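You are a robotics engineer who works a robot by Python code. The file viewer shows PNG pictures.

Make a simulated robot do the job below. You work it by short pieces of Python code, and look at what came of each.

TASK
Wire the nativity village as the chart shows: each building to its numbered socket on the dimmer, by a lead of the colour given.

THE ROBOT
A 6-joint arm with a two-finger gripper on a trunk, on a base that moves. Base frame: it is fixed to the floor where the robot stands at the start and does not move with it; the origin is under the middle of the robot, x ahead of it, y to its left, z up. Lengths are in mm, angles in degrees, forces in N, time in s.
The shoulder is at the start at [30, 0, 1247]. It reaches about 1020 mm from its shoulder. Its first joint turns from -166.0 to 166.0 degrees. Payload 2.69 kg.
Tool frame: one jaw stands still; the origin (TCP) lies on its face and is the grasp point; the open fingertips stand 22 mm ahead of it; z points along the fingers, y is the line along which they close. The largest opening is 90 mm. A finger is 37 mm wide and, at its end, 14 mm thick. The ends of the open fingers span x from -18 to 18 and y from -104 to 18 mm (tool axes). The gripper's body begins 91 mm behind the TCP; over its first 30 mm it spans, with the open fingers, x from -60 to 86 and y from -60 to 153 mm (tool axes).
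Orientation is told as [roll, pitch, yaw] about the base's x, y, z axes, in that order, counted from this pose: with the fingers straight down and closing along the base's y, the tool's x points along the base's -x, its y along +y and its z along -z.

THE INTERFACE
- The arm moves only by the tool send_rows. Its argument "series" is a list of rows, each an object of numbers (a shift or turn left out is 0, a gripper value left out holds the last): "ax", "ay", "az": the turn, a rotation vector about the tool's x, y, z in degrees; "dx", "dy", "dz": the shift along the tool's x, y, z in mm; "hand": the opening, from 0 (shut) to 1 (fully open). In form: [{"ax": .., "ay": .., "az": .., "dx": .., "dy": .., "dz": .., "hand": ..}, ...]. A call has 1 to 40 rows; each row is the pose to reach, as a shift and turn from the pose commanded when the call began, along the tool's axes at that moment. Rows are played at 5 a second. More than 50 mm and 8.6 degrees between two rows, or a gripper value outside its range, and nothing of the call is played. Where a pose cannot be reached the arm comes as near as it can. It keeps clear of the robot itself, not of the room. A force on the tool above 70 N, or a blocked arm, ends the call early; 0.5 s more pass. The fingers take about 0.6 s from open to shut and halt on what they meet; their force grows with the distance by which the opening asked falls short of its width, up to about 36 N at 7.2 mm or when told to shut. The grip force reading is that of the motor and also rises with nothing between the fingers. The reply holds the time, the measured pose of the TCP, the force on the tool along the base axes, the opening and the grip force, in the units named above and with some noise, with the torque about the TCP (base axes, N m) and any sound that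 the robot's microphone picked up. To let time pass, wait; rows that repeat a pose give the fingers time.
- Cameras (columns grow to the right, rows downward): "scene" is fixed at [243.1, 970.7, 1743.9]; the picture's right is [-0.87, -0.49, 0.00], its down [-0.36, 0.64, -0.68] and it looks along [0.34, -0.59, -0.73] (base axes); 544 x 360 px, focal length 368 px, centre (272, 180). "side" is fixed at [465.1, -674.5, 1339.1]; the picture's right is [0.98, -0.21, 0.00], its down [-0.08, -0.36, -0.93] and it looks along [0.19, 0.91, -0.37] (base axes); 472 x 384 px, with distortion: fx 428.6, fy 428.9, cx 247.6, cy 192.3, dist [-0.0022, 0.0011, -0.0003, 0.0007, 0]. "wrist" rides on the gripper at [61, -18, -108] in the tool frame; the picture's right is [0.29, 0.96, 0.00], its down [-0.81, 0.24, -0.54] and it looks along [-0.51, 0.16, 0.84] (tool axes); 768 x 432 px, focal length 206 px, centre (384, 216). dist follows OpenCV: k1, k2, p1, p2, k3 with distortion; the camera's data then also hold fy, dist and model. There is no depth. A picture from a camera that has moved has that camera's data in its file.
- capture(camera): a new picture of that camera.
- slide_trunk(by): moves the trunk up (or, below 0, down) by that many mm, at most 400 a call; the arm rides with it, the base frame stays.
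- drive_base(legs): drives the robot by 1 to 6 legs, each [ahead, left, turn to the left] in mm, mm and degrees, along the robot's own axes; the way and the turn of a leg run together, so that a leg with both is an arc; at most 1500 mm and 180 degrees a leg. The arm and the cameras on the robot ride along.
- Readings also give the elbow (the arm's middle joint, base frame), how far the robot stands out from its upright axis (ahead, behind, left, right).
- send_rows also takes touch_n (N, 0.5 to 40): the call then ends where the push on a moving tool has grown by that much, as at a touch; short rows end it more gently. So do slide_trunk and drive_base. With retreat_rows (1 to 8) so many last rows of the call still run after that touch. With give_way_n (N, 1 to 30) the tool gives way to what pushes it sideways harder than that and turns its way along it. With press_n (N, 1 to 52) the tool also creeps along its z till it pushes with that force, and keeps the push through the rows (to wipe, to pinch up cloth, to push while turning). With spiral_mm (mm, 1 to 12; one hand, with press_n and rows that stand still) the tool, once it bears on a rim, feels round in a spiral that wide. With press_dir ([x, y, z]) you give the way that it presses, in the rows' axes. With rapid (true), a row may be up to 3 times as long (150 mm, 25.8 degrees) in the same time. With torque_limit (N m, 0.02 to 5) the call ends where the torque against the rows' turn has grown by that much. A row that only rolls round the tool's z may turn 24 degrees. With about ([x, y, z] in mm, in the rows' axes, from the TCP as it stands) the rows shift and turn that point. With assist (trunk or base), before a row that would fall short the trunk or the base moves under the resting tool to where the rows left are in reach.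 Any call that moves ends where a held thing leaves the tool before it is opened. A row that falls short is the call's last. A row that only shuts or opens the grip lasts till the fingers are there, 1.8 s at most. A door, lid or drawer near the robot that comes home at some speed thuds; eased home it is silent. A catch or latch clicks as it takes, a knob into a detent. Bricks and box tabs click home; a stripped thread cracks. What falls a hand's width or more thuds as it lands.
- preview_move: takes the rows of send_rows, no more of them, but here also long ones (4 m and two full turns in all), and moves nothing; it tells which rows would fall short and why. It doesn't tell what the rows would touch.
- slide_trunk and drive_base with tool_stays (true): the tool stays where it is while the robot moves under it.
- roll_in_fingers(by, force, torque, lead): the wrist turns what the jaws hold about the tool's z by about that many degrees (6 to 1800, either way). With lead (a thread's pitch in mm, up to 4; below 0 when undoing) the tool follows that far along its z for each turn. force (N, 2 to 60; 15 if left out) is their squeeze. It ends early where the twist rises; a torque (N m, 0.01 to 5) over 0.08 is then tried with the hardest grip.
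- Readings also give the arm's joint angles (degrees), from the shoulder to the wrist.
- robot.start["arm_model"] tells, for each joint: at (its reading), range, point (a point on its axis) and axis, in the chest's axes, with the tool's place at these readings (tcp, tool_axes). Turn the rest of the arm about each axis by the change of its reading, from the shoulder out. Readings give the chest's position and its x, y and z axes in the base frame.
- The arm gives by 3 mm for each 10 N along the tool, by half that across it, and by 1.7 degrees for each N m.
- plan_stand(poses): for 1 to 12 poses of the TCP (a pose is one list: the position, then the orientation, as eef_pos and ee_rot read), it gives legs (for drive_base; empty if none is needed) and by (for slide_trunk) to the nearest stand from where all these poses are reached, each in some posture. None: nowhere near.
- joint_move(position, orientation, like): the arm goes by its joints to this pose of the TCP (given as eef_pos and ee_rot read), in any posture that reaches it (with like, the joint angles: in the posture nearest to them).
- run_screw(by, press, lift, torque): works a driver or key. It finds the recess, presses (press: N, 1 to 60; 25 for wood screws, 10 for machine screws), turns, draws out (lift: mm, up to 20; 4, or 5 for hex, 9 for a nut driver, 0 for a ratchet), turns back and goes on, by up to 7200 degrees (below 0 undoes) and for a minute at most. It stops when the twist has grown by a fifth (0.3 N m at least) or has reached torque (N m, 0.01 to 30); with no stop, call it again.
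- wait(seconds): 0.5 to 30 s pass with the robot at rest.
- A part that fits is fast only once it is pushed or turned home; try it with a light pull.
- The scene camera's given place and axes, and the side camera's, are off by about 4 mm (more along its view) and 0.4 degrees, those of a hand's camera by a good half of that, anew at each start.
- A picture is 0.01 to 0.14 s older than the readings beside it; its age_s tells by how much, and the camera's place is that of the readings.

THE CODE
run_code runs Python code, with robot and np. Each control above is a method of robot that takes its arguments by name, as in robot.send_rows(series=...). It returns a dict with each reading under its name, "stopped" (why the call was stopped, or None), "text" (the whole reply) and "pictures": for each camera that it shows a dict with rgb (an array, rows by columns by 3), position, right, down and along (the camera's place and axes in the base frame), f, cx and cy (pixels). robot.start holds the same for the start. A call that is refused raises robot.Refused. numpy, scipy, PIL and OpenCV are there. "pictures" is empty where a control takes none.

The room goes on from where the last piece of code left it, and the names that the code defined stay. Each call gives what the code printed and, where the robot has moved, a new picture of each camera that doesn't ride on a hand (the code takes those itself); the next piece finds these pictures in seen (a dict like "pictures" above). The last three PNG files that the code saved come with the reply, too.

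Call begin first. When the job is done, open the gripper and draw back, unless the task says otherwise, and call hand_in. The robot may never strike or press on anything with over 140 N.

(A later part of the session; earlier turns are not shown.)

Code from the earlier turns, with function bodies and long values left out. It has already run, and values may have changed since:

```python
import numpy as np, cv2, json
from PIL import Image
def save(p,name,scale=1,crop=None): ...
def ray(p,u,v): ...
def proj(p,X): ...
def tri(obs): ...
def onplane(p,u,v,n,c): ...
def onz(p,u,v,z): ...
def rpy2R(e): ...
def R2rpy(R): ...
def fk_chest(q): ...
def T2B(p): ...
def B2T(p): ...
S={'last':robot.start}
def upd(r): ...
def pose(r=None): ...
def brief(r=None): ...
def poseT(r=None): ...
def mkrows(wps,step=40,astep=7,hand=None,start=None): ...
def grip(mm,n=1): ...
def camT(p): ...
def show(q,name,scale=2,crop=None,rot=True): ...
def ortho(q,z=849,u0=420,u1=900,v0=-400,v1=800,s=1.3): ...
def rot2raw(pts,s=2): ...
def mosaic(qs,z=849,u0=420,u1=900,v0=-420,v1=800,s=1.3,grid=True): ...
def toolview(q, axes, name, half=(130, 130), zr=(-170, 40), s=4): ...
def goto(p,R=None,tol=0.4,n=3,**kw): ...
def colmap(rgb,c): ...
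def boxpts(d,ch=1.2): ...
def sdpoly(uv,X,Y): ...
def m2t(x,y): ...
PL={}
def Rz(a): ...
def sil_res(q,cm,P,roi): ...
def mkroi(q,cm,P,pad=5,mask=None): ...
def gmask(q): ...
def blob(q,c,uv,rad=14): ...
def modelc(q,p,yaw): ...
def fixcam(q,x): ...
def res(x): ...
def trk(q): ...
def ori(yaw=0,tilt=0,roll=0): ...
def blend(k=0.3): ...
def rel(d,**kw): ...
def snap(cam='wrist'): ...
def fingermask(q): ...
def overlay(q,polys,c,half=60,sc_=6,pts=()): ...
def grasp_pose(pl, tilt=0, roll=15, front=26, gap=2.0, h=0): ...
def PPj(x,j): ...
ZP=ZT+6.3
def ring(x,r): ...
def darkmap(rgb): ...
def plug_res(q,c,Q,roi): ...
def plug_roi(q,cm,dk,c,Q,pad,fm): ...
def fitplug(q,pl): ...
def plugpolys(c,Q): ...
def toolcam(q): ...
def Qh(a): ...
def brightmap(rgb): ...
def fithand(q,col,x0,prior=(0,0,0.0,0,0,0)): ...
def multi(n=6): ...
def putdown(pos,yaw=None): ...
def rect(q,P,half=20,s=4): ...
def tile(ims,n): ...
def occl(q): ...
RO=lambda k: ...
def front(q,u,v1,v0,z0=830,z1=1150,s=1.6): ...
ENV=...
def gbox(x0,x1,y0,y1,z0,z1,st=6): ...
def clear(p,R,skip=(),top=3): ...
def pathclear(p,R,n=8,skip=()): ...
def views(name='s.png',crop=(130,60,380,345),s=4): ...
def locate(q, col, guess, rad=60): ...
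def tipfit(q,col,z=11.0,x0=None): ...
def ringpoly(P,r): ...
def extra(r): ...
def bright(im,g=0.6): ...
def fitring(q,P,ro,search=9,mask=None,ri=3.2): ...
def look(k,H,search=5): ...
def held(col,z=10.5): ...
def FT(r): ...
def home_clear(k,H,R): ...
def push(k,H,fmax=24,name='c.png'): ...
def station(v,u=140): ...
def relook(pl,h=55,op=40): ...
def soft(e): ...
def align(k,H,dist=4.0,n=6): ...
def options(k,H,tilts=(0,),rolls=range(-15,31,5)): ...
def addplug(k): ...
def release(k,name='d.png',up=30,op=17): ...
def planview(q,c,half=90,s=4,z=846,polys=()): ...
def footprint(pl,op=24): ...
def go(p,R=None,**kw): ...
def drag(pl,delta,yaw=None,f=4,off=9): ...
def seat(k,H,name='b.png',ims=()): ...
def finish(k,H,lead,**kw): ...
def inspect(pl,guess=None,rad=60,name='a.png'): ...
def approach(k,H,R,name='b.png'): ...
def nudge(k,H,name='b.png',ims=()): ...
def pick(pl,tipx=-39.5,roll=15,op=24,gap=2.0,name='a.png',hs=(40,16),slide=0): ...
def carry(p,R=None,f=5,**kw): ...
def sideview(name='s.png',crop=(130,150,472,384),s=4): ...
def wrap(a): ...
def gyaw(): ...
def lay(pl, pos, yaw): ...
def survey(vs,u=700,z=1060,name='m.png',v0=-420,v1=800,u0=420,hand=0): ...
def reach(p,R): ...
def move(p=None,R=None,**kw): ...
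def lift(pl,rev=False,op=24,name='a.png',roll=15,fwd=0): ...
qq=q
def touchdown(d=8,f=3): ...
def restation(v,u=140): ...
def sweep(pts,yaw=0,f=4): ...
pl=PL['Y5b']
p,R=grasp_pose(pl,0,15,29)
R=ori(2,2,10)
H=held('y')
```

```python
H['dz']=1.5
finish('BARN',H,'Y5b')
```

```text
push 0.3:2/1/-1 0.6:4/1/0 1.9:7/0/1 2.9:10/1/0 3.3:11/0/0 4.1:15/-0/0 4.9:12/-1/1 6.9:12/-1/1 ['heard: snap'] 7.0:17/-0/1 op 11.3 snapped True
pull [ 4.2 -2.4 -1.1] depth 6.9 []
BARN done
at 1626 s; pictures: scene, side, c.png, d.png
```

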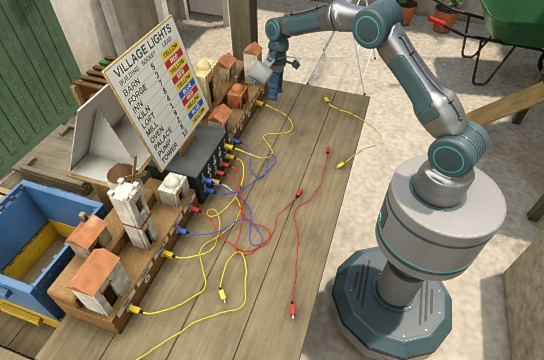

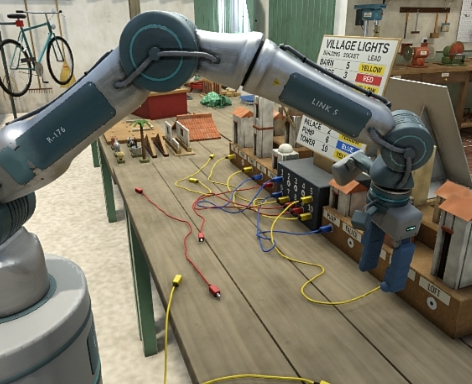

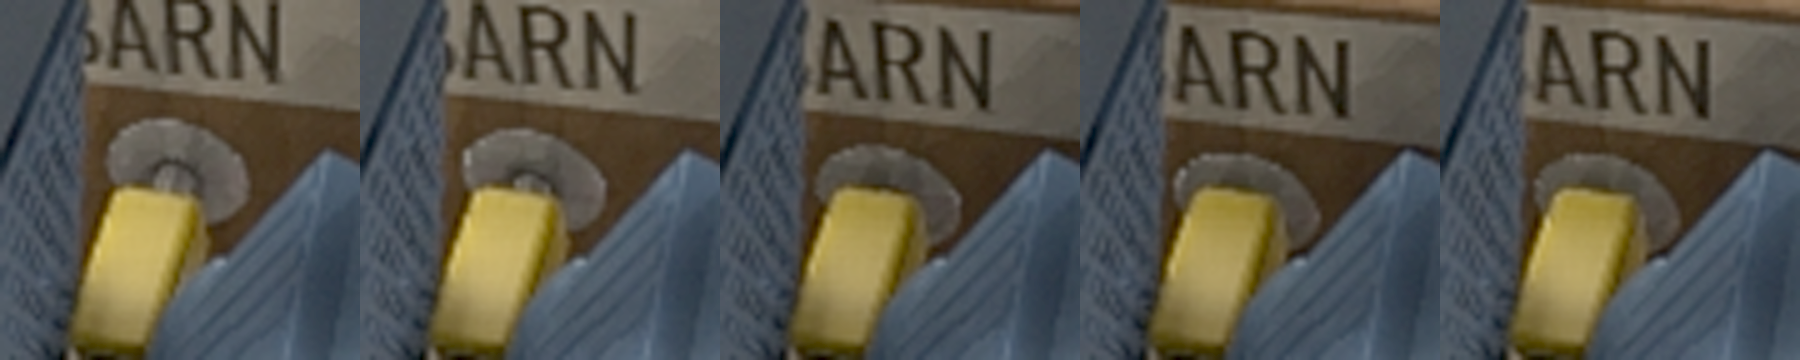

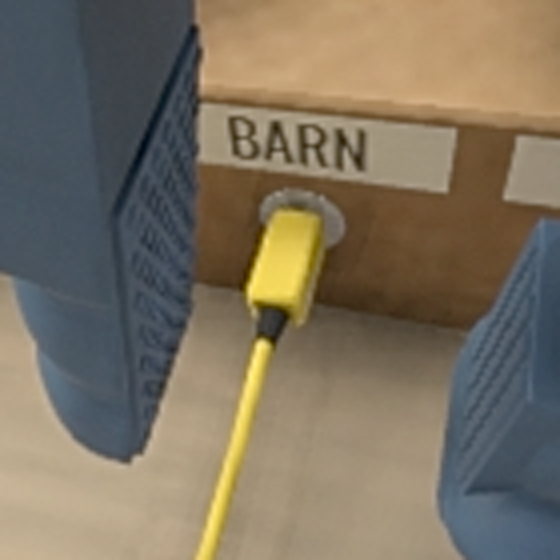

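```python
rel([-50,0,50]);move([680,0,1050],ori(0,0,0),hand=0)
station(500,140)
pl=PL['Y2b'];move([740,700,1040],ori(0,0,0));move([790,765,1020],ori(0,0,0),hand=1);q=snap();l=locate(q,'y',[828,797],40);print([(f[0],f[1],f[2]) for f in l])
pl['p'],pl['yaw']=l[0][:2]
Image.fromarray(planview(q,pl['p']-[40,40,0],130,3.5,polys=footprint(pl))).save('a.png')
for d in ([0,0,0],[-40,-20,0],[-70,-30,0],[-90,-60,0]):
    p,R=grasp_pose(dict(p=pl['p']+d,yaw=pl['yaw']-180),0,15,12.5,2.0);print(d,clear(p,R))
```

```text
base [136.2 505.9   0. ] 12.1 None
t 1632.0 T [ 673.7  483.2 1050.3] rpyT [0.  0.1 0.2] F [ 0.5  0.3 -0.2] open 0.0 26.1 q [  3.5  16.6   0.  100.4  -0.1  63.   -3. ] stop None
[]
Traceback (most recent call last):
  File "code132", line 4, in <module>
    pl['p'],pl['yaw']=l[0][:2]
                      ~^^^
IndexError: list index out of range
at 1635 s; pictures: scene, side
```

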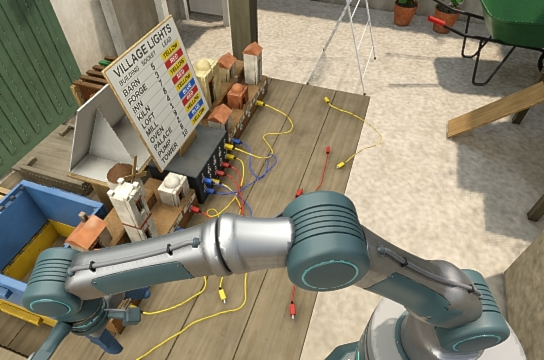

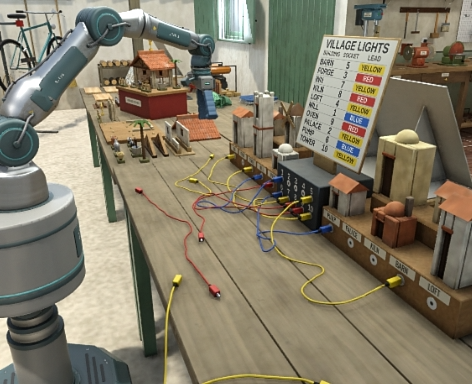

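```python
move([790,815,1020],ori(0,0,0),hand=1);q=snap();l=locate(q,'y',[828,797],40);print([(f[0],f[1],f[2]) for f in l]);show(q,'b.png',1.5)
if l: pl['p'],pl['yaw']=l[0][:2]
for d in ([0,0,0],[-40,-20,0],[-70,-30,0],[-90,-60,0]):
    p,R=grasp_pose(dict(p=pl['p']+d,yaw=pl['yaw']-180),0,15,12.5,2.0);print(d,clear(p,R))
```

```text
[]
[0, 0, 0] [(-26.2, 'big', 'INN'), (2.5, 'big', 'backL'), (10.8, 'cam', 'figs2')]
[-40, -20, 0] [(-14.4, 'big', 'INN'), (28.7, 'wrist', 'figs'), (30.8, 'cam', 'figs2')]
[-70, -30, 0] [(10.6, 'big', 'INN'), (15.0, 'wrist', 'figs'), (20.9, 'motor', 'figs')]
[-90, -60, 0] [(30.5, 'big', 'INN'), (33.0, 'wrist', 'figs'), (35.5, 'motor', 'figs')]
at 1636 s; pictures: scene, side, b.png
```

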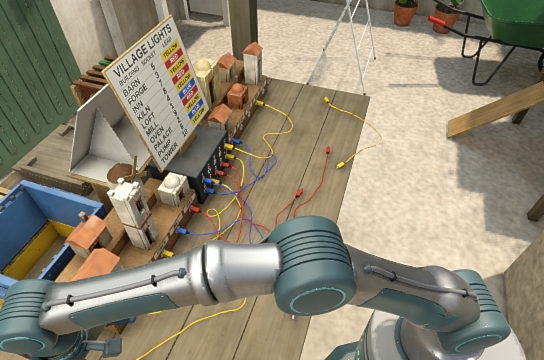

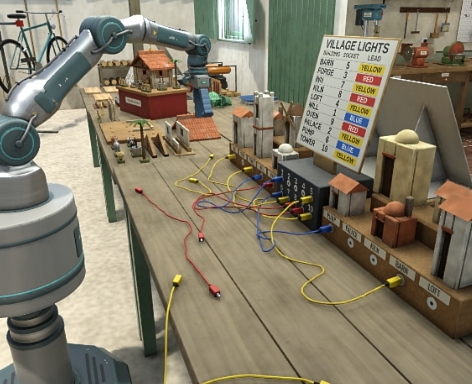

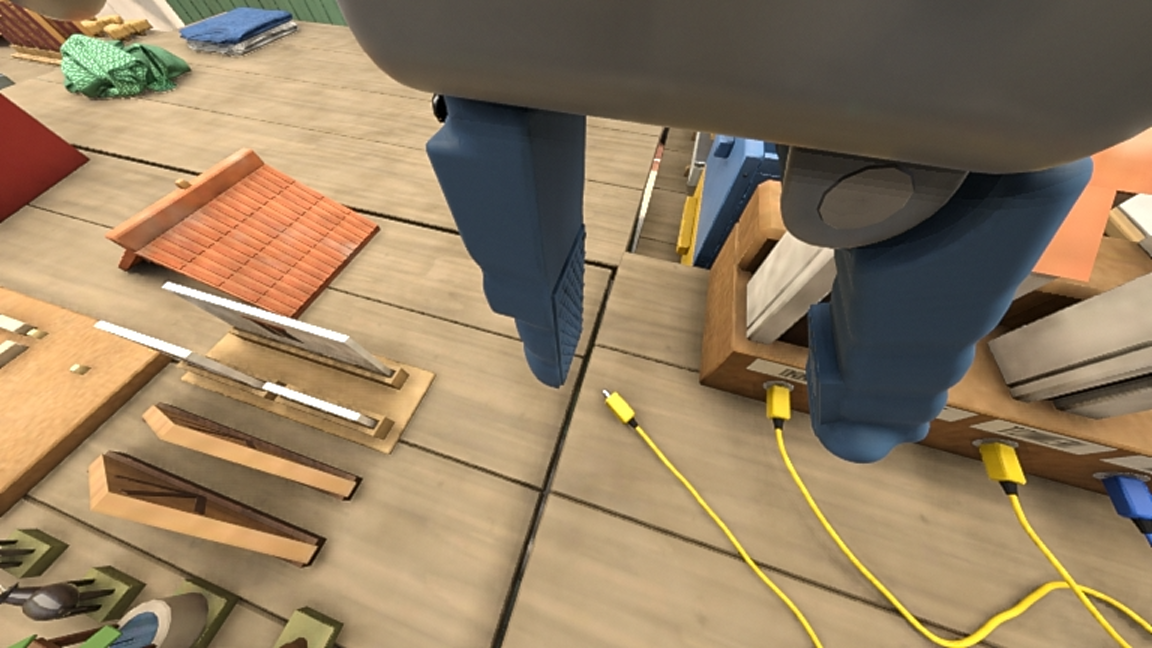

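```python
pl['p']=onz(q,768-619/1.5,432-407/1.5,ZP);pl['yaw']=58;f=fitplug(q,pl);print(f);pl['p'],pl['yaw']=f[:2]
move([800,790,1000],ori(58,0,0),hand=8/90);move([pl['p'][0]-3,pl['p'][1]+3,915])
drag(pl,[-110,-55],yaw=58,off=5)
move([730,740,985],ori(0,0,0),hand=1);move([750,765,965]);q=snap();l=locate(q,'y',pl['p'],60);print([(f[0],f[1],f[2]) for f in l]);show(q,'b.png',1.5)
```

```text
(array([819. , 781.4, 848.6]), np.float64(57.15870368031486), np.float64(0.20473118942834442))
Traceback (most recent call last):
  File "code134", line 2, in <module>
    move([800,790,1000],ori(58,0,0),hand=8/90);move([pl['p'][0]-3,pl['p'][1]+3,915])
                                               ~~~~^^^^^^^^^^^^^^^^^^^^^^^^^^^^^^^^^
  File "code76", line 11, in move
    r=_mv(p,R,**kw)
  File "code29", line 11, in move
    if c[0]<margin: raise RuntimeError('clearance %s at %s'%(c,p))
                    ^^^^^^^^^^^^^^^^^^^^^^^^^^^^^^^^^^^^^^^^^^^^^^
RuntimeError: clearance (-5.4, 'big', 'figs') at [816.  784.4 915. ]
at 1638 s; pictures: scene, side
```

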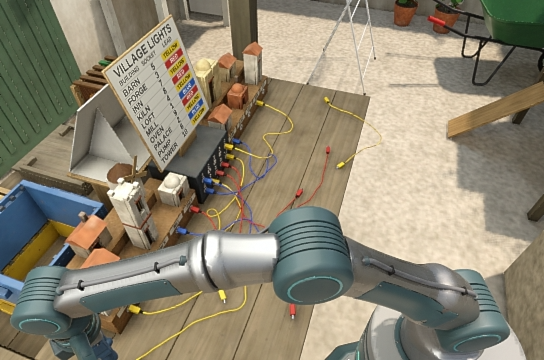

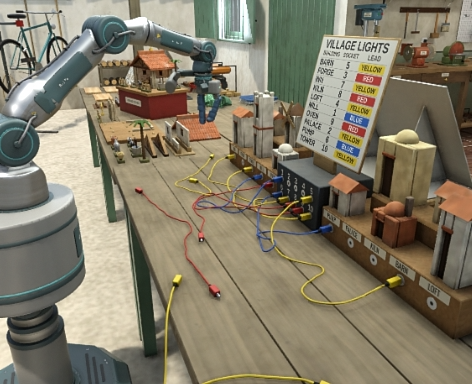

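```python
for yw in (75,80,88):
    print(yw,clear([814,783,875],ori(yw,0,0)),clear([704,728,875],ori(yw,0,0)))
move([800,780,1000],ori(86,0,0),hand=8/90);move([pl['p'][0]-5,pl['p'][1],915])
drag(pl,[-110,-55],yaw=86,off=5)
move([720,720,1000]);move([750,745,985],ori(0,0,0),hand=1);q=snap();l=locate(q,'y',pl['p'],60);print([(f[0],f[1],f[2]) for f in l]);show(q,'b.png',1.5)
```

```text
75 [(-7.5, 'big', 'figs'), (32.7, 'big', 'figs2'), (33.0, 'motor', 'INN')] [(17.7, 'big', 'figs'), (69.4, 'block', 'figs'), (82.2, 'wrist', 'figs')]
80 [(-11.1, 'big', 'figs'), (35.9, 'motor', 'INN'), (41.4, 'cam', 'INN')] [(29.8, 'big', 'figs'), (69.3, 'block', 'figs'), (81.2, 'wrist', 'figs')]
88 [(-4.4, 'big', 'figs'), (32.5, 'cam', 'INN'), (42.5, 'motor', 'INN')] [(50.6, 'big', 'figs'), (70.6, 'block', 'figs'), (80.8, 'wrist', 'figs')]
Traceback (most recent call last):
  File "code135", line 3, in <module>
    move([800,780,1000],ori(86,0,0),hand=8/90);move([pl['p'][0]-5,pl['p'][1],915])
                                               ~~~~^^^^^^^^^^^^^^^^^^^^^^^^^^^^^^^
  File "code76", line 11, in move
    r=_mv(p,R,**kw)
  File "code29", line 11, in move
    if c[0]<margin: raise RuntimeError('clearance %s at %s'%(c,p))
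                    ^^^^^^^^^^^^^^^^^^^^^^^^^^^^^^^^^^^^^^^^^^^^^^
RuntimeError: clearance (-7.8, 'big', 'figs') at [814.  781.4 915. ]
at 1639 s; pictures: scene, side
```

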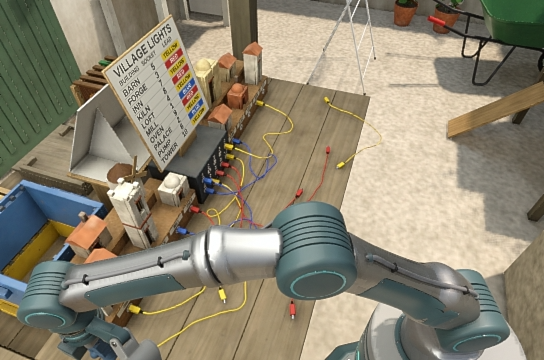

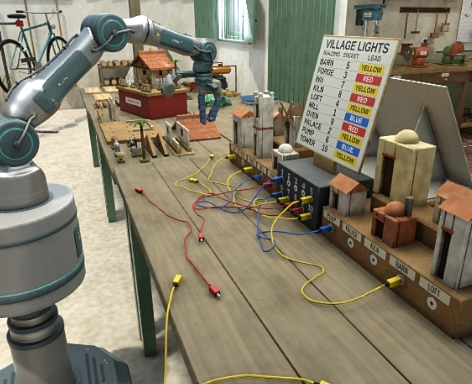

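```python
for z in (900,930,960,990):
    print(z,[np.round(onz(qq,768-x/1.5,432-y/1.5,z)[:2]) for x,y in [(222,335),(278,293),(283,355),(232,395),(165,400),(147,368),(250,185)]])
print('base',onz(qq,768-352/1.5,432-402/1.5,852))
```

```text
900 [array([ 602., 1055.]), array([ 656., 1043.]), array([601., 986.]), array([559., 999.]), array([ 540., 1047.]), array([ 557., 1088.]), array([ 789., 1210.])]
930 [array([ 597., 1013.]), array([ 645., 1003.]), array([596., 953.]), array([559., 964.]), array([ 542., 1006.]), array([ 557., 1043.]), array([ 762., 1150.])]
960 [array([591., 971.]), array([633., 962.]), array([591., 919.]), array([559., 929.]), array([544., 966.]), array([557., 997.]), array([ 734., 1090.])]
990 [array([586., 930.]), array([621., 922.]), array([586., 885.]), array([559., 894.]), array([546., 925.]), array([558., 951.]), array([ 707., 1030.])]
base [586.6 937.3 852. ]
at 1639 s; pictures: none, as the robot has not moved
```

```python
ENV['figs']=[440,650,875,1300,842,1010];ENV['figs2']=[650,900,920,1300,842,1000]
move([pl['p'][0]-5,pl['p'][1],915])
drag(pl,[-110,-55],yaw=86,off=5)
move([720,720,1000]);move([750,745,985],ori(0,0,0),hand=1);q=snap();l=locate(q,'y',pl['p'],60);print([(f[0],f[1],f[2]) for f in l]);show(q,'b.png',1.5)
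```

```text
touch z 875.6
Traceback (most recent call last):
  File "code137", line 3, in <module>
    drag(pl,[-110,-55],yaw=86,off=5)
    ~~~~^^^^^^^^^^^^^^^^^^^^^^^^^^^^
  File "code55", line 16, in drag
    r=upd(robot.send_rows(series=rows,press_n=f));S['cmd']=poseT();brief()
          ~~~~~~~~~~~~~~~^^^^^^^^^^^^^^^^^^^^^^^
Refused: the rows must be a list of 1 to 40 entries
at 1645 s; pictures: scene, side
```

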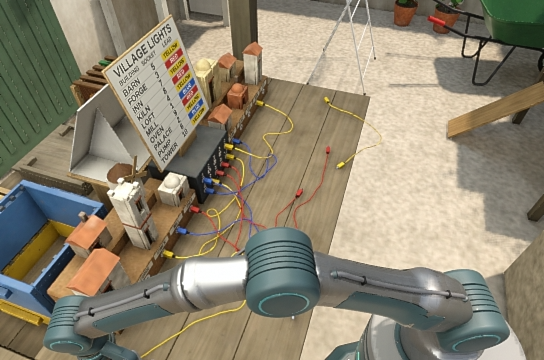

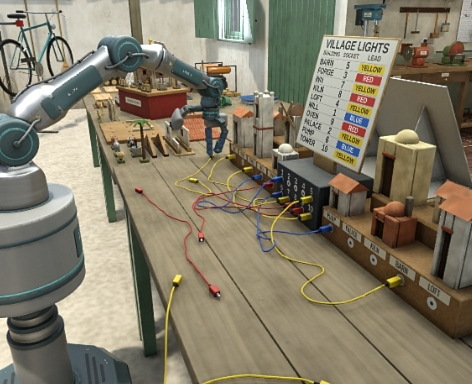

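```python
R=S['cmd'][1];rows=mkrows([(S['cmd'][0]+[-105,-40,0],R)],step=3.3,start=S['cmd']);print(len(rows))
r=upd(robot.send_rows(series=rows,press_n=4));S['cmd']=poseT();brief()
rel([0,0,30],step=15,k=0);pl['p']=pl['p']+[-85,-33,0]
move([720,720,1000]);move([750,755,985],ori(0,0,0),hand=1);q=snap();l=locate(q,'y',pl['p'],60);print([(f[0],f[1],f[2]) for f in l]);show(q,'b.png',1.5)
```

```text
35
t 1652.2 T [717.4 742.  874.7] rpyT [-0.2  0.  86.1] F [0.8 1.1 4.4] open 7.5 0.1 q [-22.3  39.7   0.   92.   -0.1  48.  -62.8] stop None
[(array([718.7, 744.3, 848.6]), np.float64(67.33817544823226), np.float64(0.193685746002452))]
at 1657 s; pictures: scene, side, b.png
```

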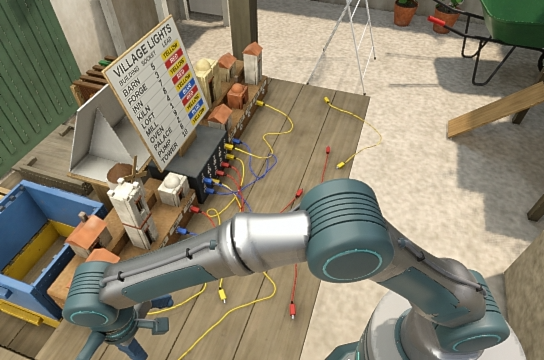

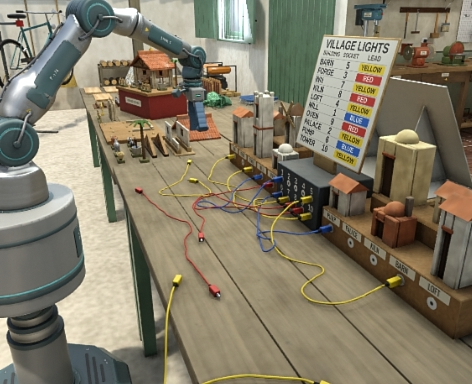

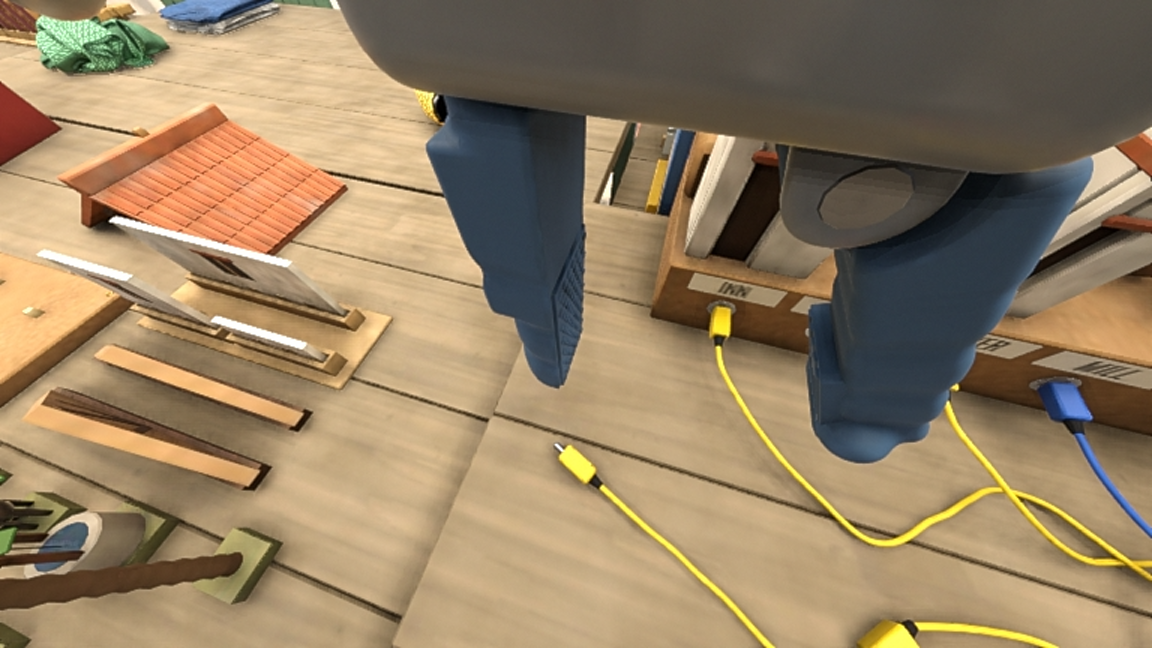

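```python
pl['p'],pl['yaw']=l[0][:2]
move([700,730,1050],ori(0,0,0),hand=0.3);move([705,740,1030],ori(-113,0,10))
lift(pl,rev=True,op=22)
carry([670,700,960],ori(-95,0,12));carry([600,570,1100],ori(-35,0,8));carry([590,420,1170],ori(20,0,8))
restation(250,110);views('s.png',(170,130,360,340),5);sideview('s3.png')
```

```text
fit [721.2 745.9 848.6] 63.9 0.138 d [2.5 1.6 0. ]
fit [721.7 745.5 848.6] 64.4 0.146 d [ 0.6 -0.4  0. ]
touchdown 862.0 2.7
 more 862.0 2.0
 more 862.0 3.0
 more 862.0 4.2
z 862.9 862.0 opening 11.5 36.2
base [108.6 248.3   0. ] 12.3 None
t 1704.2 T [ 590.9  418.7 1169.2] rpyT [ 8.  -0.2 19.9] F [-0.3  0.6 -0.3] open 11.5 36.2 q [-15.6   9.3   0.   92.1   8.3  79.   -4.9] stop None
at 1704 s; pictures: scene, side, a.png, s.png, s3.png
```

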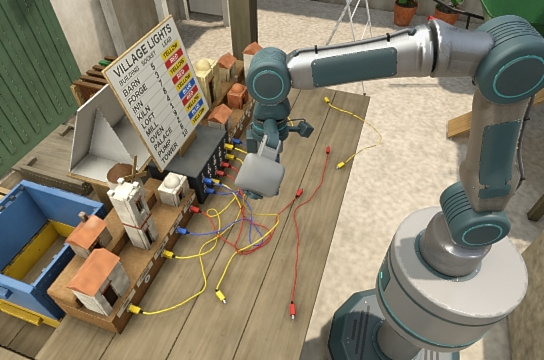

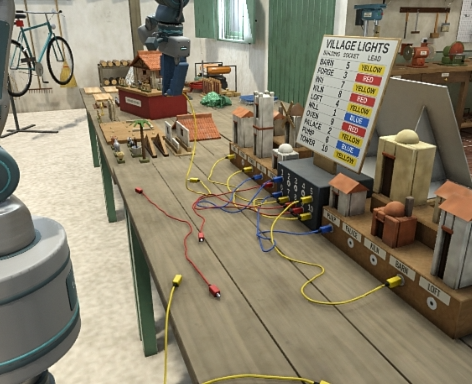

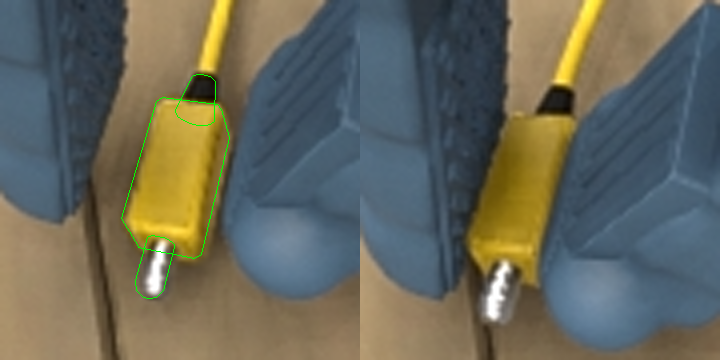

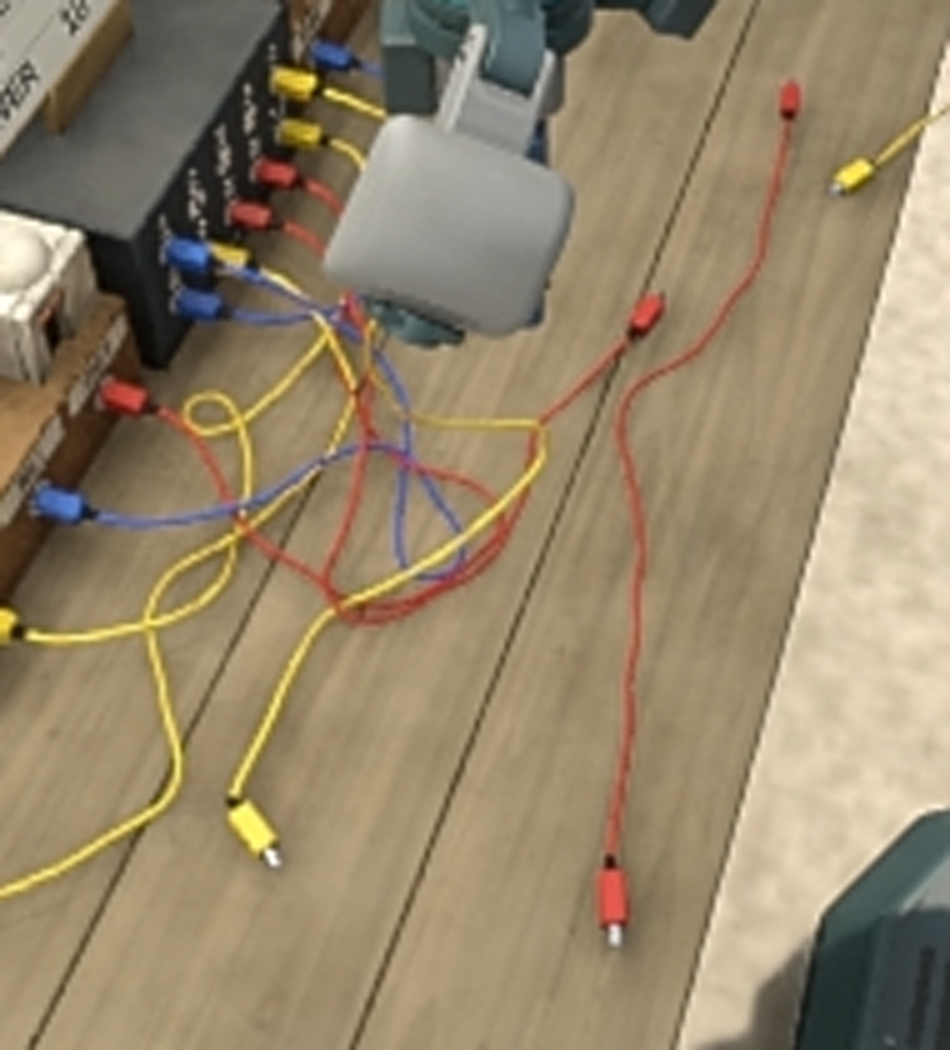

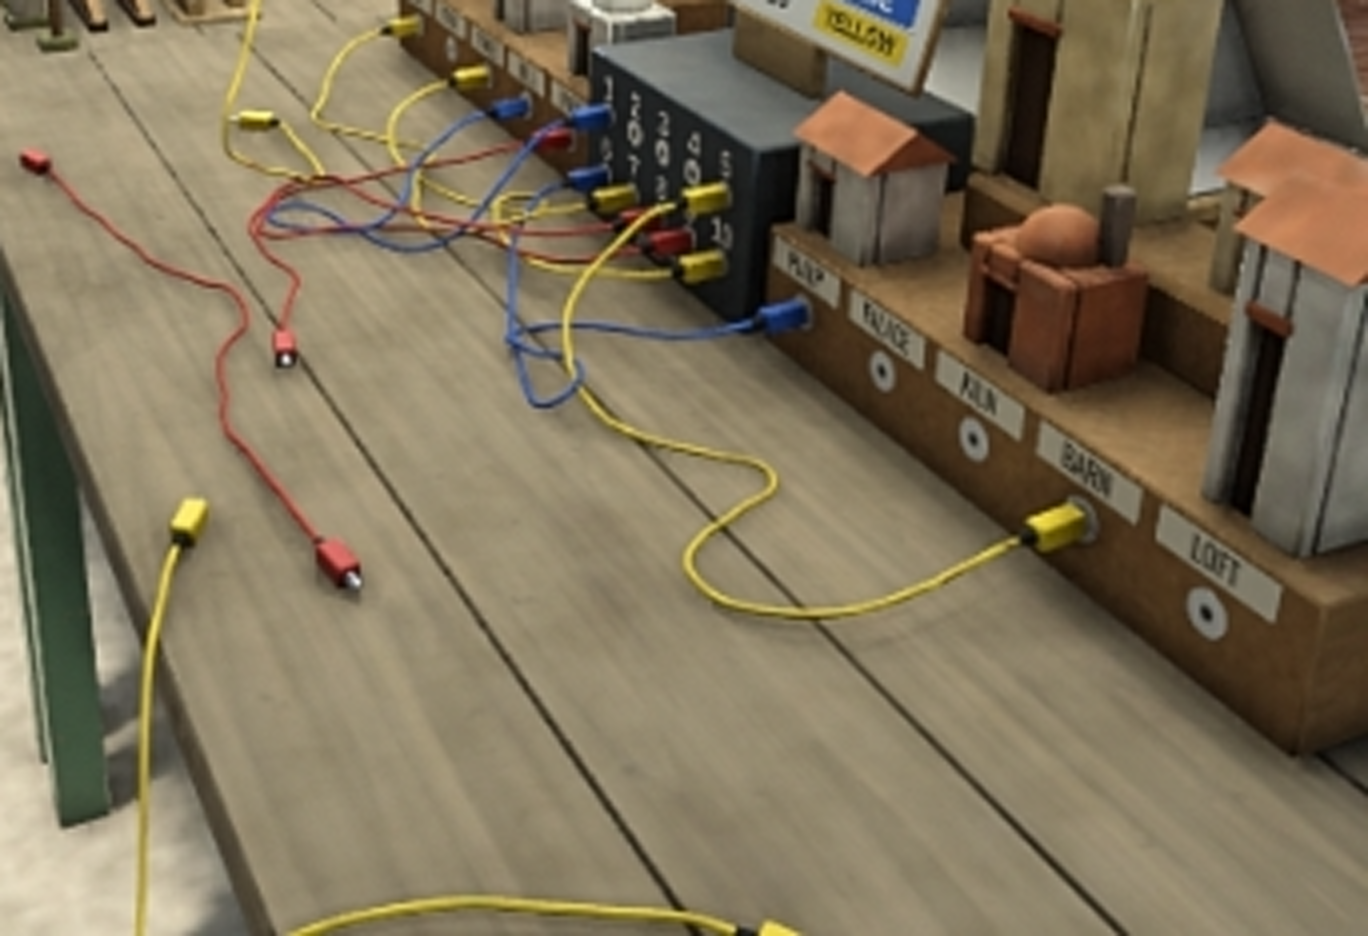

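```python
carry([665,230,1160],ori(65,0,8));carry([680,95,1070],ori(88,0,12));carry([670,5,955],ori(88,0,15));views('s.png',(170,130,360,340),5)
lay(pl,[655,-35],-92)
rel([0,0,60])
survey([(670,50),(680,350)],z=1060,v0=-200,v1=650)
```

```text
laid at z 860.2
at 1743 s; pictures: scene, side, s.png, m.png
```

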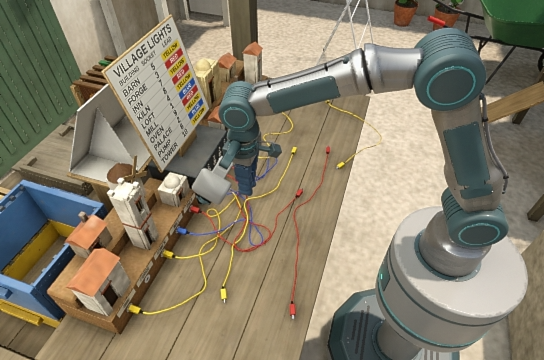

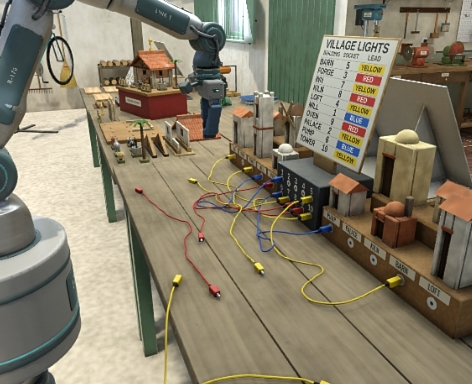

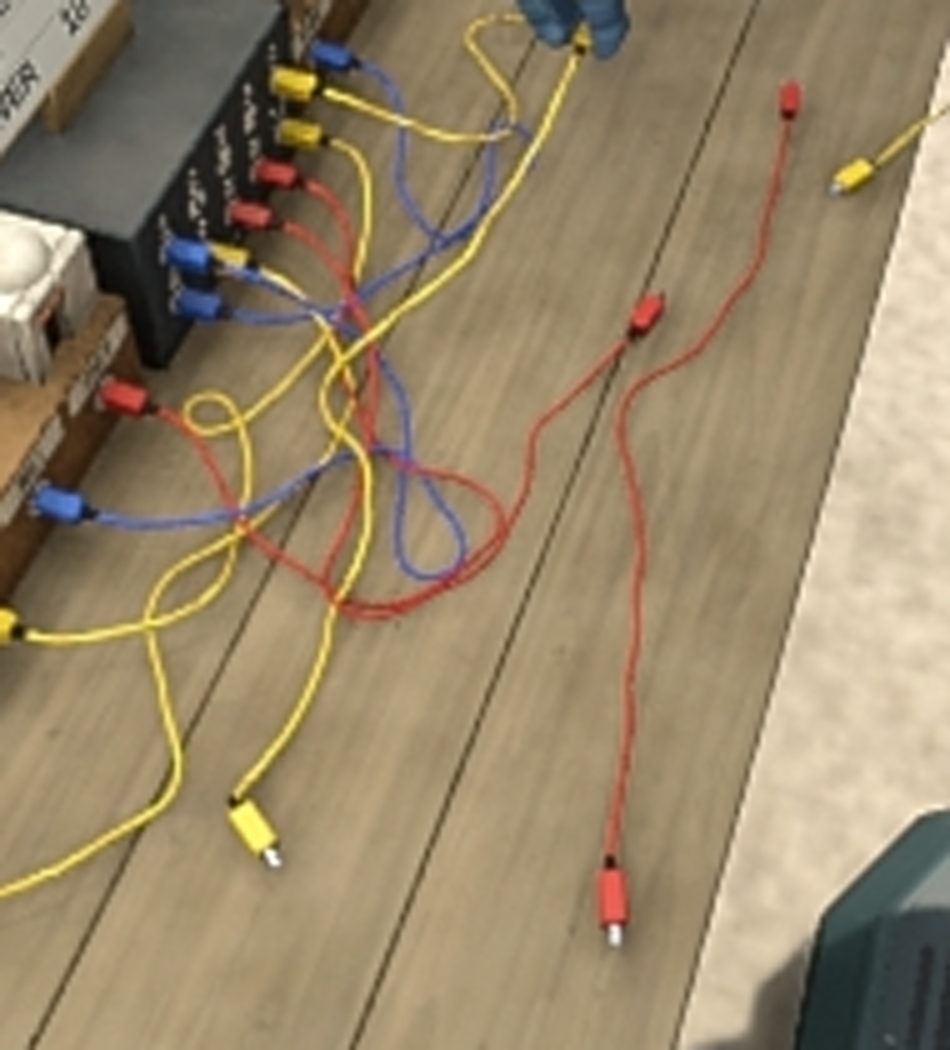

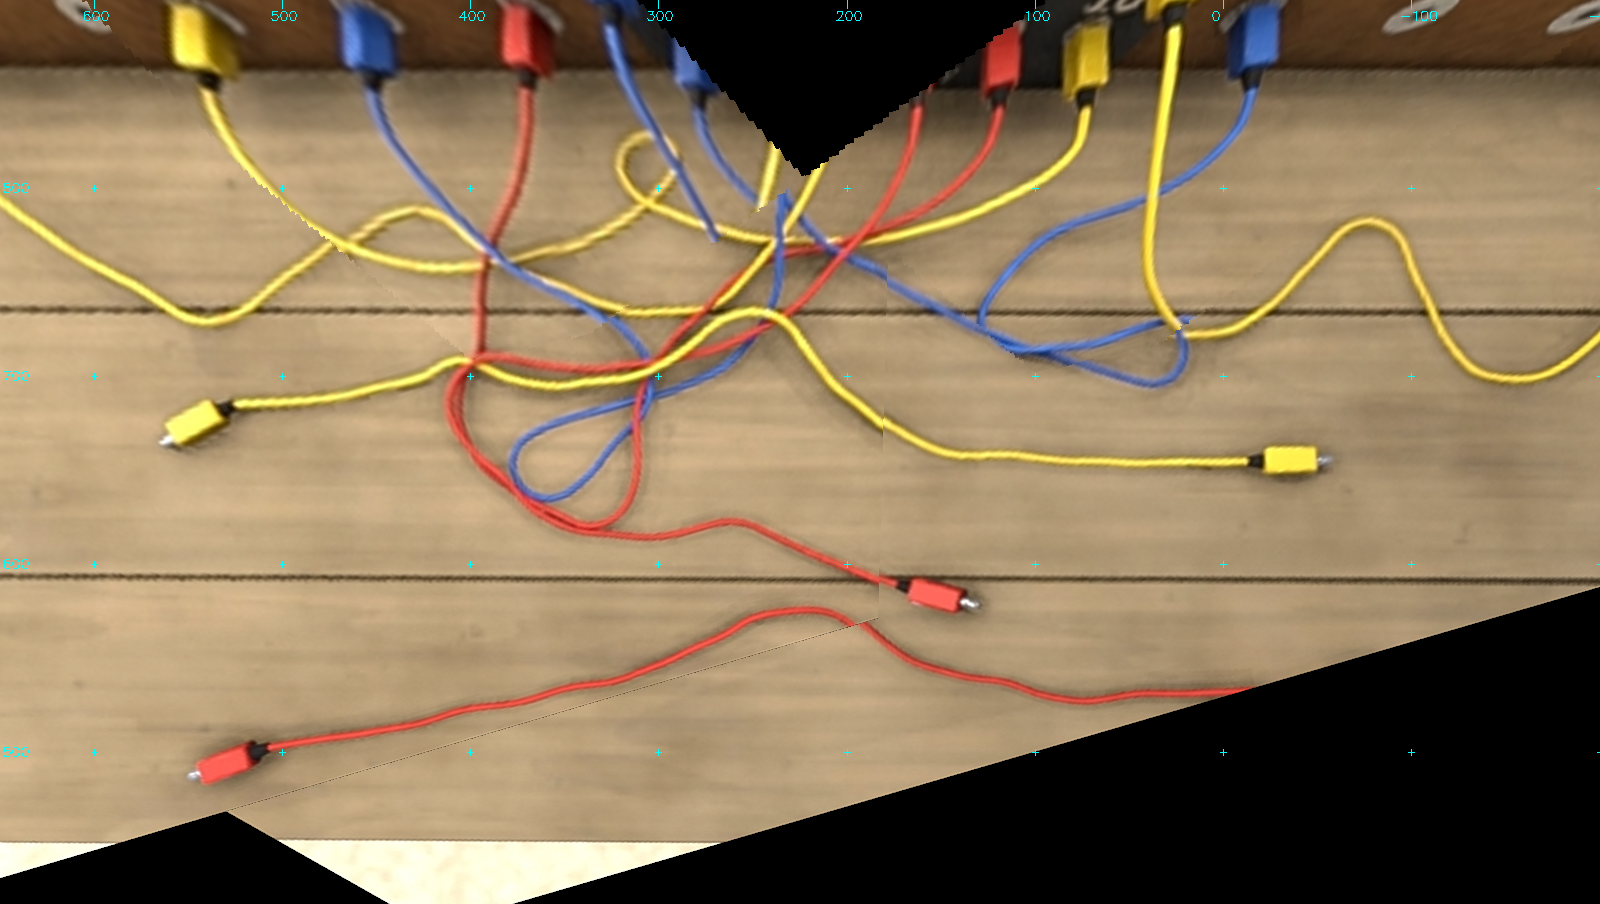

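```python
PL['Y2b'].update(p=np.array([656,-36,ZP]),yaw=-90)
pl=PL['R2b'];inspect(pl,[584,153],20,name='a.png')
drag(pl,[30,-15]);pl['p']=pl['p']-[6,-3,0]
inspect(pl,None,30,name='b.png')
```

```text
seen [(array([583.9, 153.8, 848.6]), -105, np.float64(0.19))]
clear [(125.7, 'big', 'plug5'), (142.8, 'big', 'dimmer')]
touch z 874.4
t 1752.5 T [610.7 129.7 875.2] rpyT [  0.4  -0.1 -15.1] F [-1.8  0.7  3. ] open 7.5 0.0 q [ 15.5  27.8   0.  114.8   0.7  37.2   0. ] stop None
seen [(array([607.9, 139.1, 848.6]), -96, np.float64(0.15))]
clear [(104.4, 'big', 'plug5'), (116.8, 'big', 'dimmer')]
at 1755 s; pictures: scene, side, a.png, b.png
```

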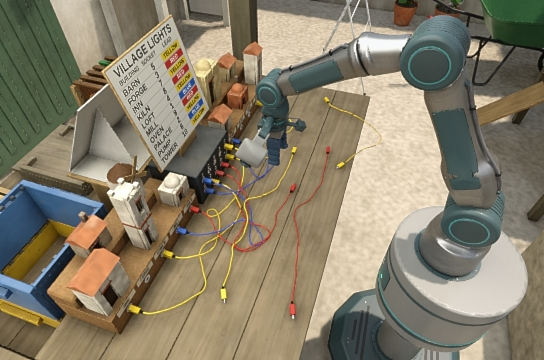

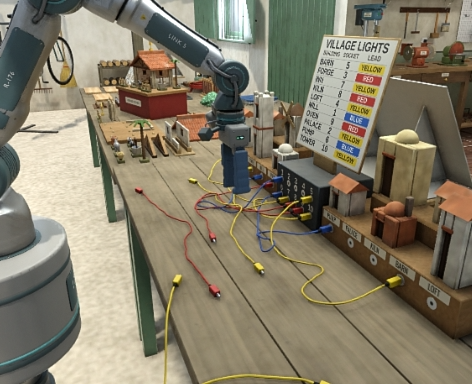

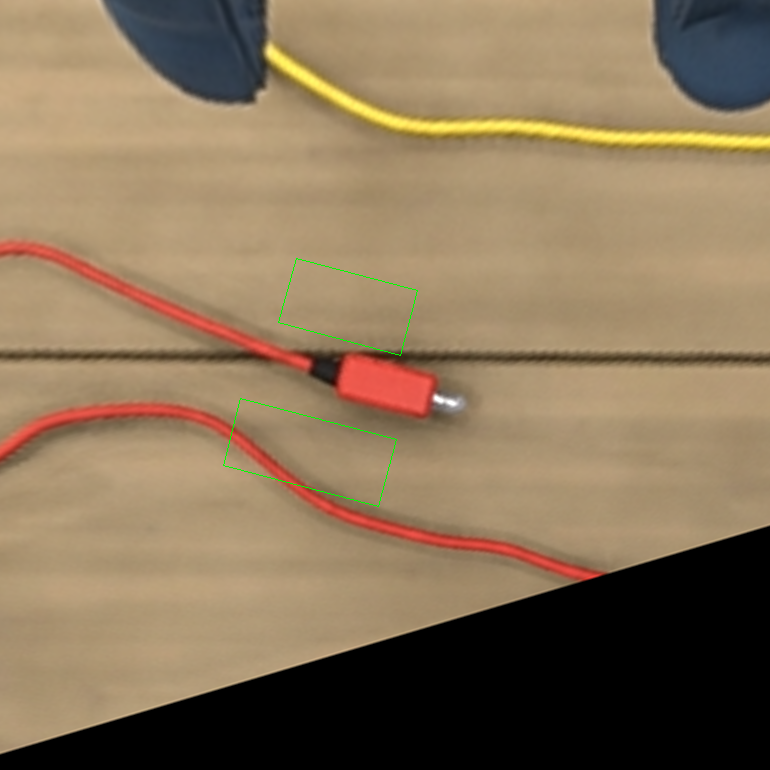

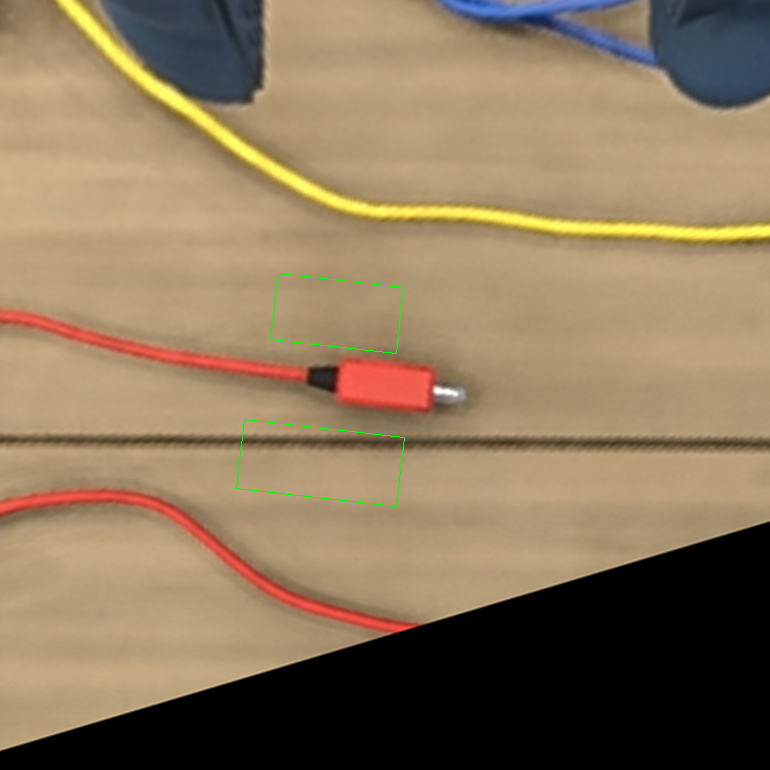

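```python
p,R=grasp_pose(pl,0,15,29);go(p+[0,0,90],R,hand=24/90)
pick(pl,tipx=-40.5)
H=held('r');options('KILN',H,(0,2,4),range(-10,26,5))
carry([590,210,1010],ori(-95,0,8),f=3);carry([680,200,1130],ori(-90,0,5),f=3);views('s.png',(170,130,360,340),5)
carry([700,30,1130],ori(-80,0,5),f=3);views('s2.png',(170,130,360,340),5)
```

```text
fit [608.5 142.  848.6] -97.0 0.155 d [0.7 2.9 0. ]
fit [610.1 141.6 848.6] -96.7 0.183 d [ 1.6 -0.4  0. ]
touchdown 862.2 -0.3
 more 862.2 3.5
STOPPED: stopped in row 1: the held thing left the tool; the commanded pose is now the measured one
z 864.4 862.2 trim -2.5 opening 11.9 0.0 25.9
Traceback (most recent call last):
  File "code142", line 2, in <module>
    pick(pl,tipx=-40.5)
    ~~~~^^^^^^^^^^^^^^^
  File "code69", line 28, in pick
    rel([0,0,10],step=4,k=0);rel([0,0,6],k=0);upd(robot.wait(seconds=2))
                             ~~~^^^^^^^^^^^^^
  File "code13", line 21, in rel
    def rel(d,**kw): return move(S['cmd'][0]+d,**kw)
                            ~~~~^^^^^^^^^^^^^^^^^^^^
  File "code76", line 12, in move
    if r['stopped'] and 'as much as was asked' not in r['stopped']: raise RuntimeError(r['stopped'])
                                                                    ^^^^^^^^^^^^^^^^^^^^^^^^^^^^^^^^
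RuntimeError: stopped in row 1: the held thing left the tool; the commanded pose is now the measured one
at 1770 s; pictures: scene, side, a.png
```

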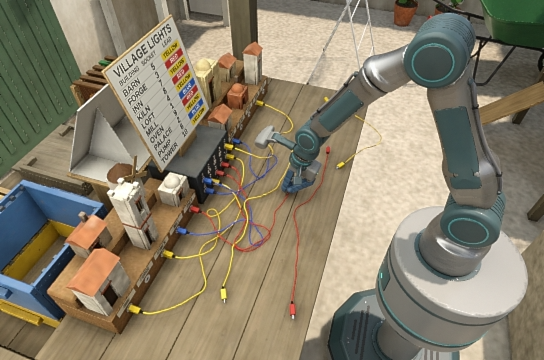

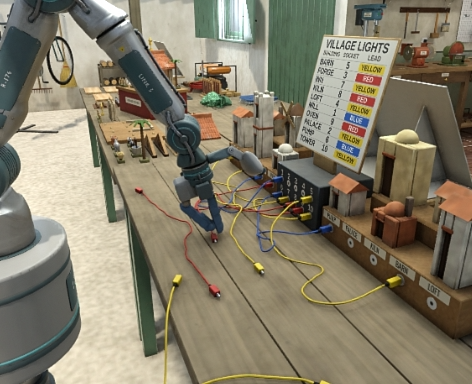

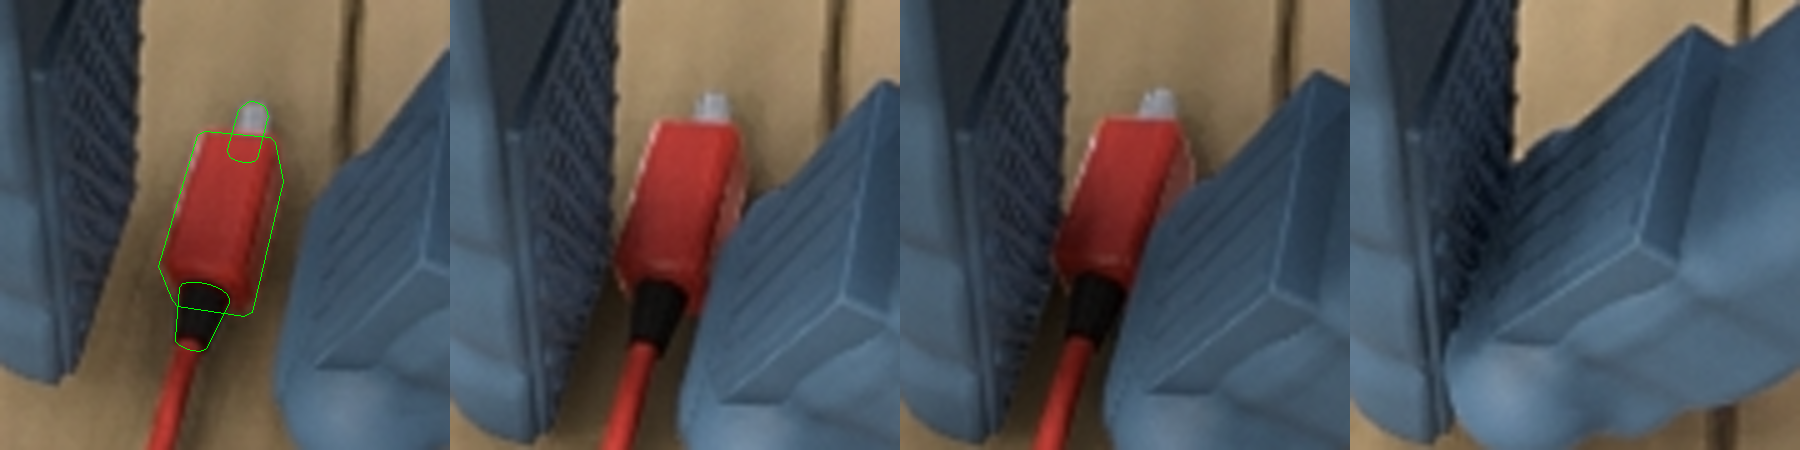

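```python
S['cmd']=poseT();rel([0,0,30],hand=0.3)
relook(pl);q=snap();Image.fromarray(planview(q,pl['p'],70,5,polys=footprint(pl))).save('b.png')
pick(pl,tipx=-39.5)
H=held('r');options('KILN',H,(0,2,4),range(-10,26,5))
```

```text
seen [(array([612.9, 137.4, 848.6]), -99, np.float64(0.14))]
fit [612.1 137.3 848.6] -99.2 0.162 d [-0.8 -0.2  0. ]
fit [612.2 137.9 848.6] -99.1 0.19 d [0.1 0.6 0. ]
touchdown 860.3 0.6
 more 860.2 3.3
z 864.1 860.2 trim -2.7 opening 11.8 11.8 35.9
in hand [-16.   -6.8  10.5   0.1  -0.2 -11. ] 0.198 tip [-39.   -6.8  10.4] opening 11.8
KILN tilt 0 -10:-0 big/PUMPr | -5:-0 big/PUMPr | 0:2 block/KILN | 5:2 block/KILN | 10:2 block/KILN | 15:2 block/KILN | 20:2 block/KILN | 25:2 block/KILN
KILN tilt 2 -10:2 big/PUMP | -5:4 big/PUMPr | 0:5 block/KILN | 5:5 block/KILN | 10:5 block/KILN | 15:5 block/KILN | 20:5 block/KILN | 25:5 block/KILN
KILN tilt 4 -10:2 big/PUMP | -5:9 block/KILN | 0:9 block/KILN | 5:9 block/KILN | 10:9 block/KILN | 15:9 block/KILN | 20:9 block/KILN | 25:9 block/KILN
at 1786 s; pictures: scene, side, b.png, a.png
```

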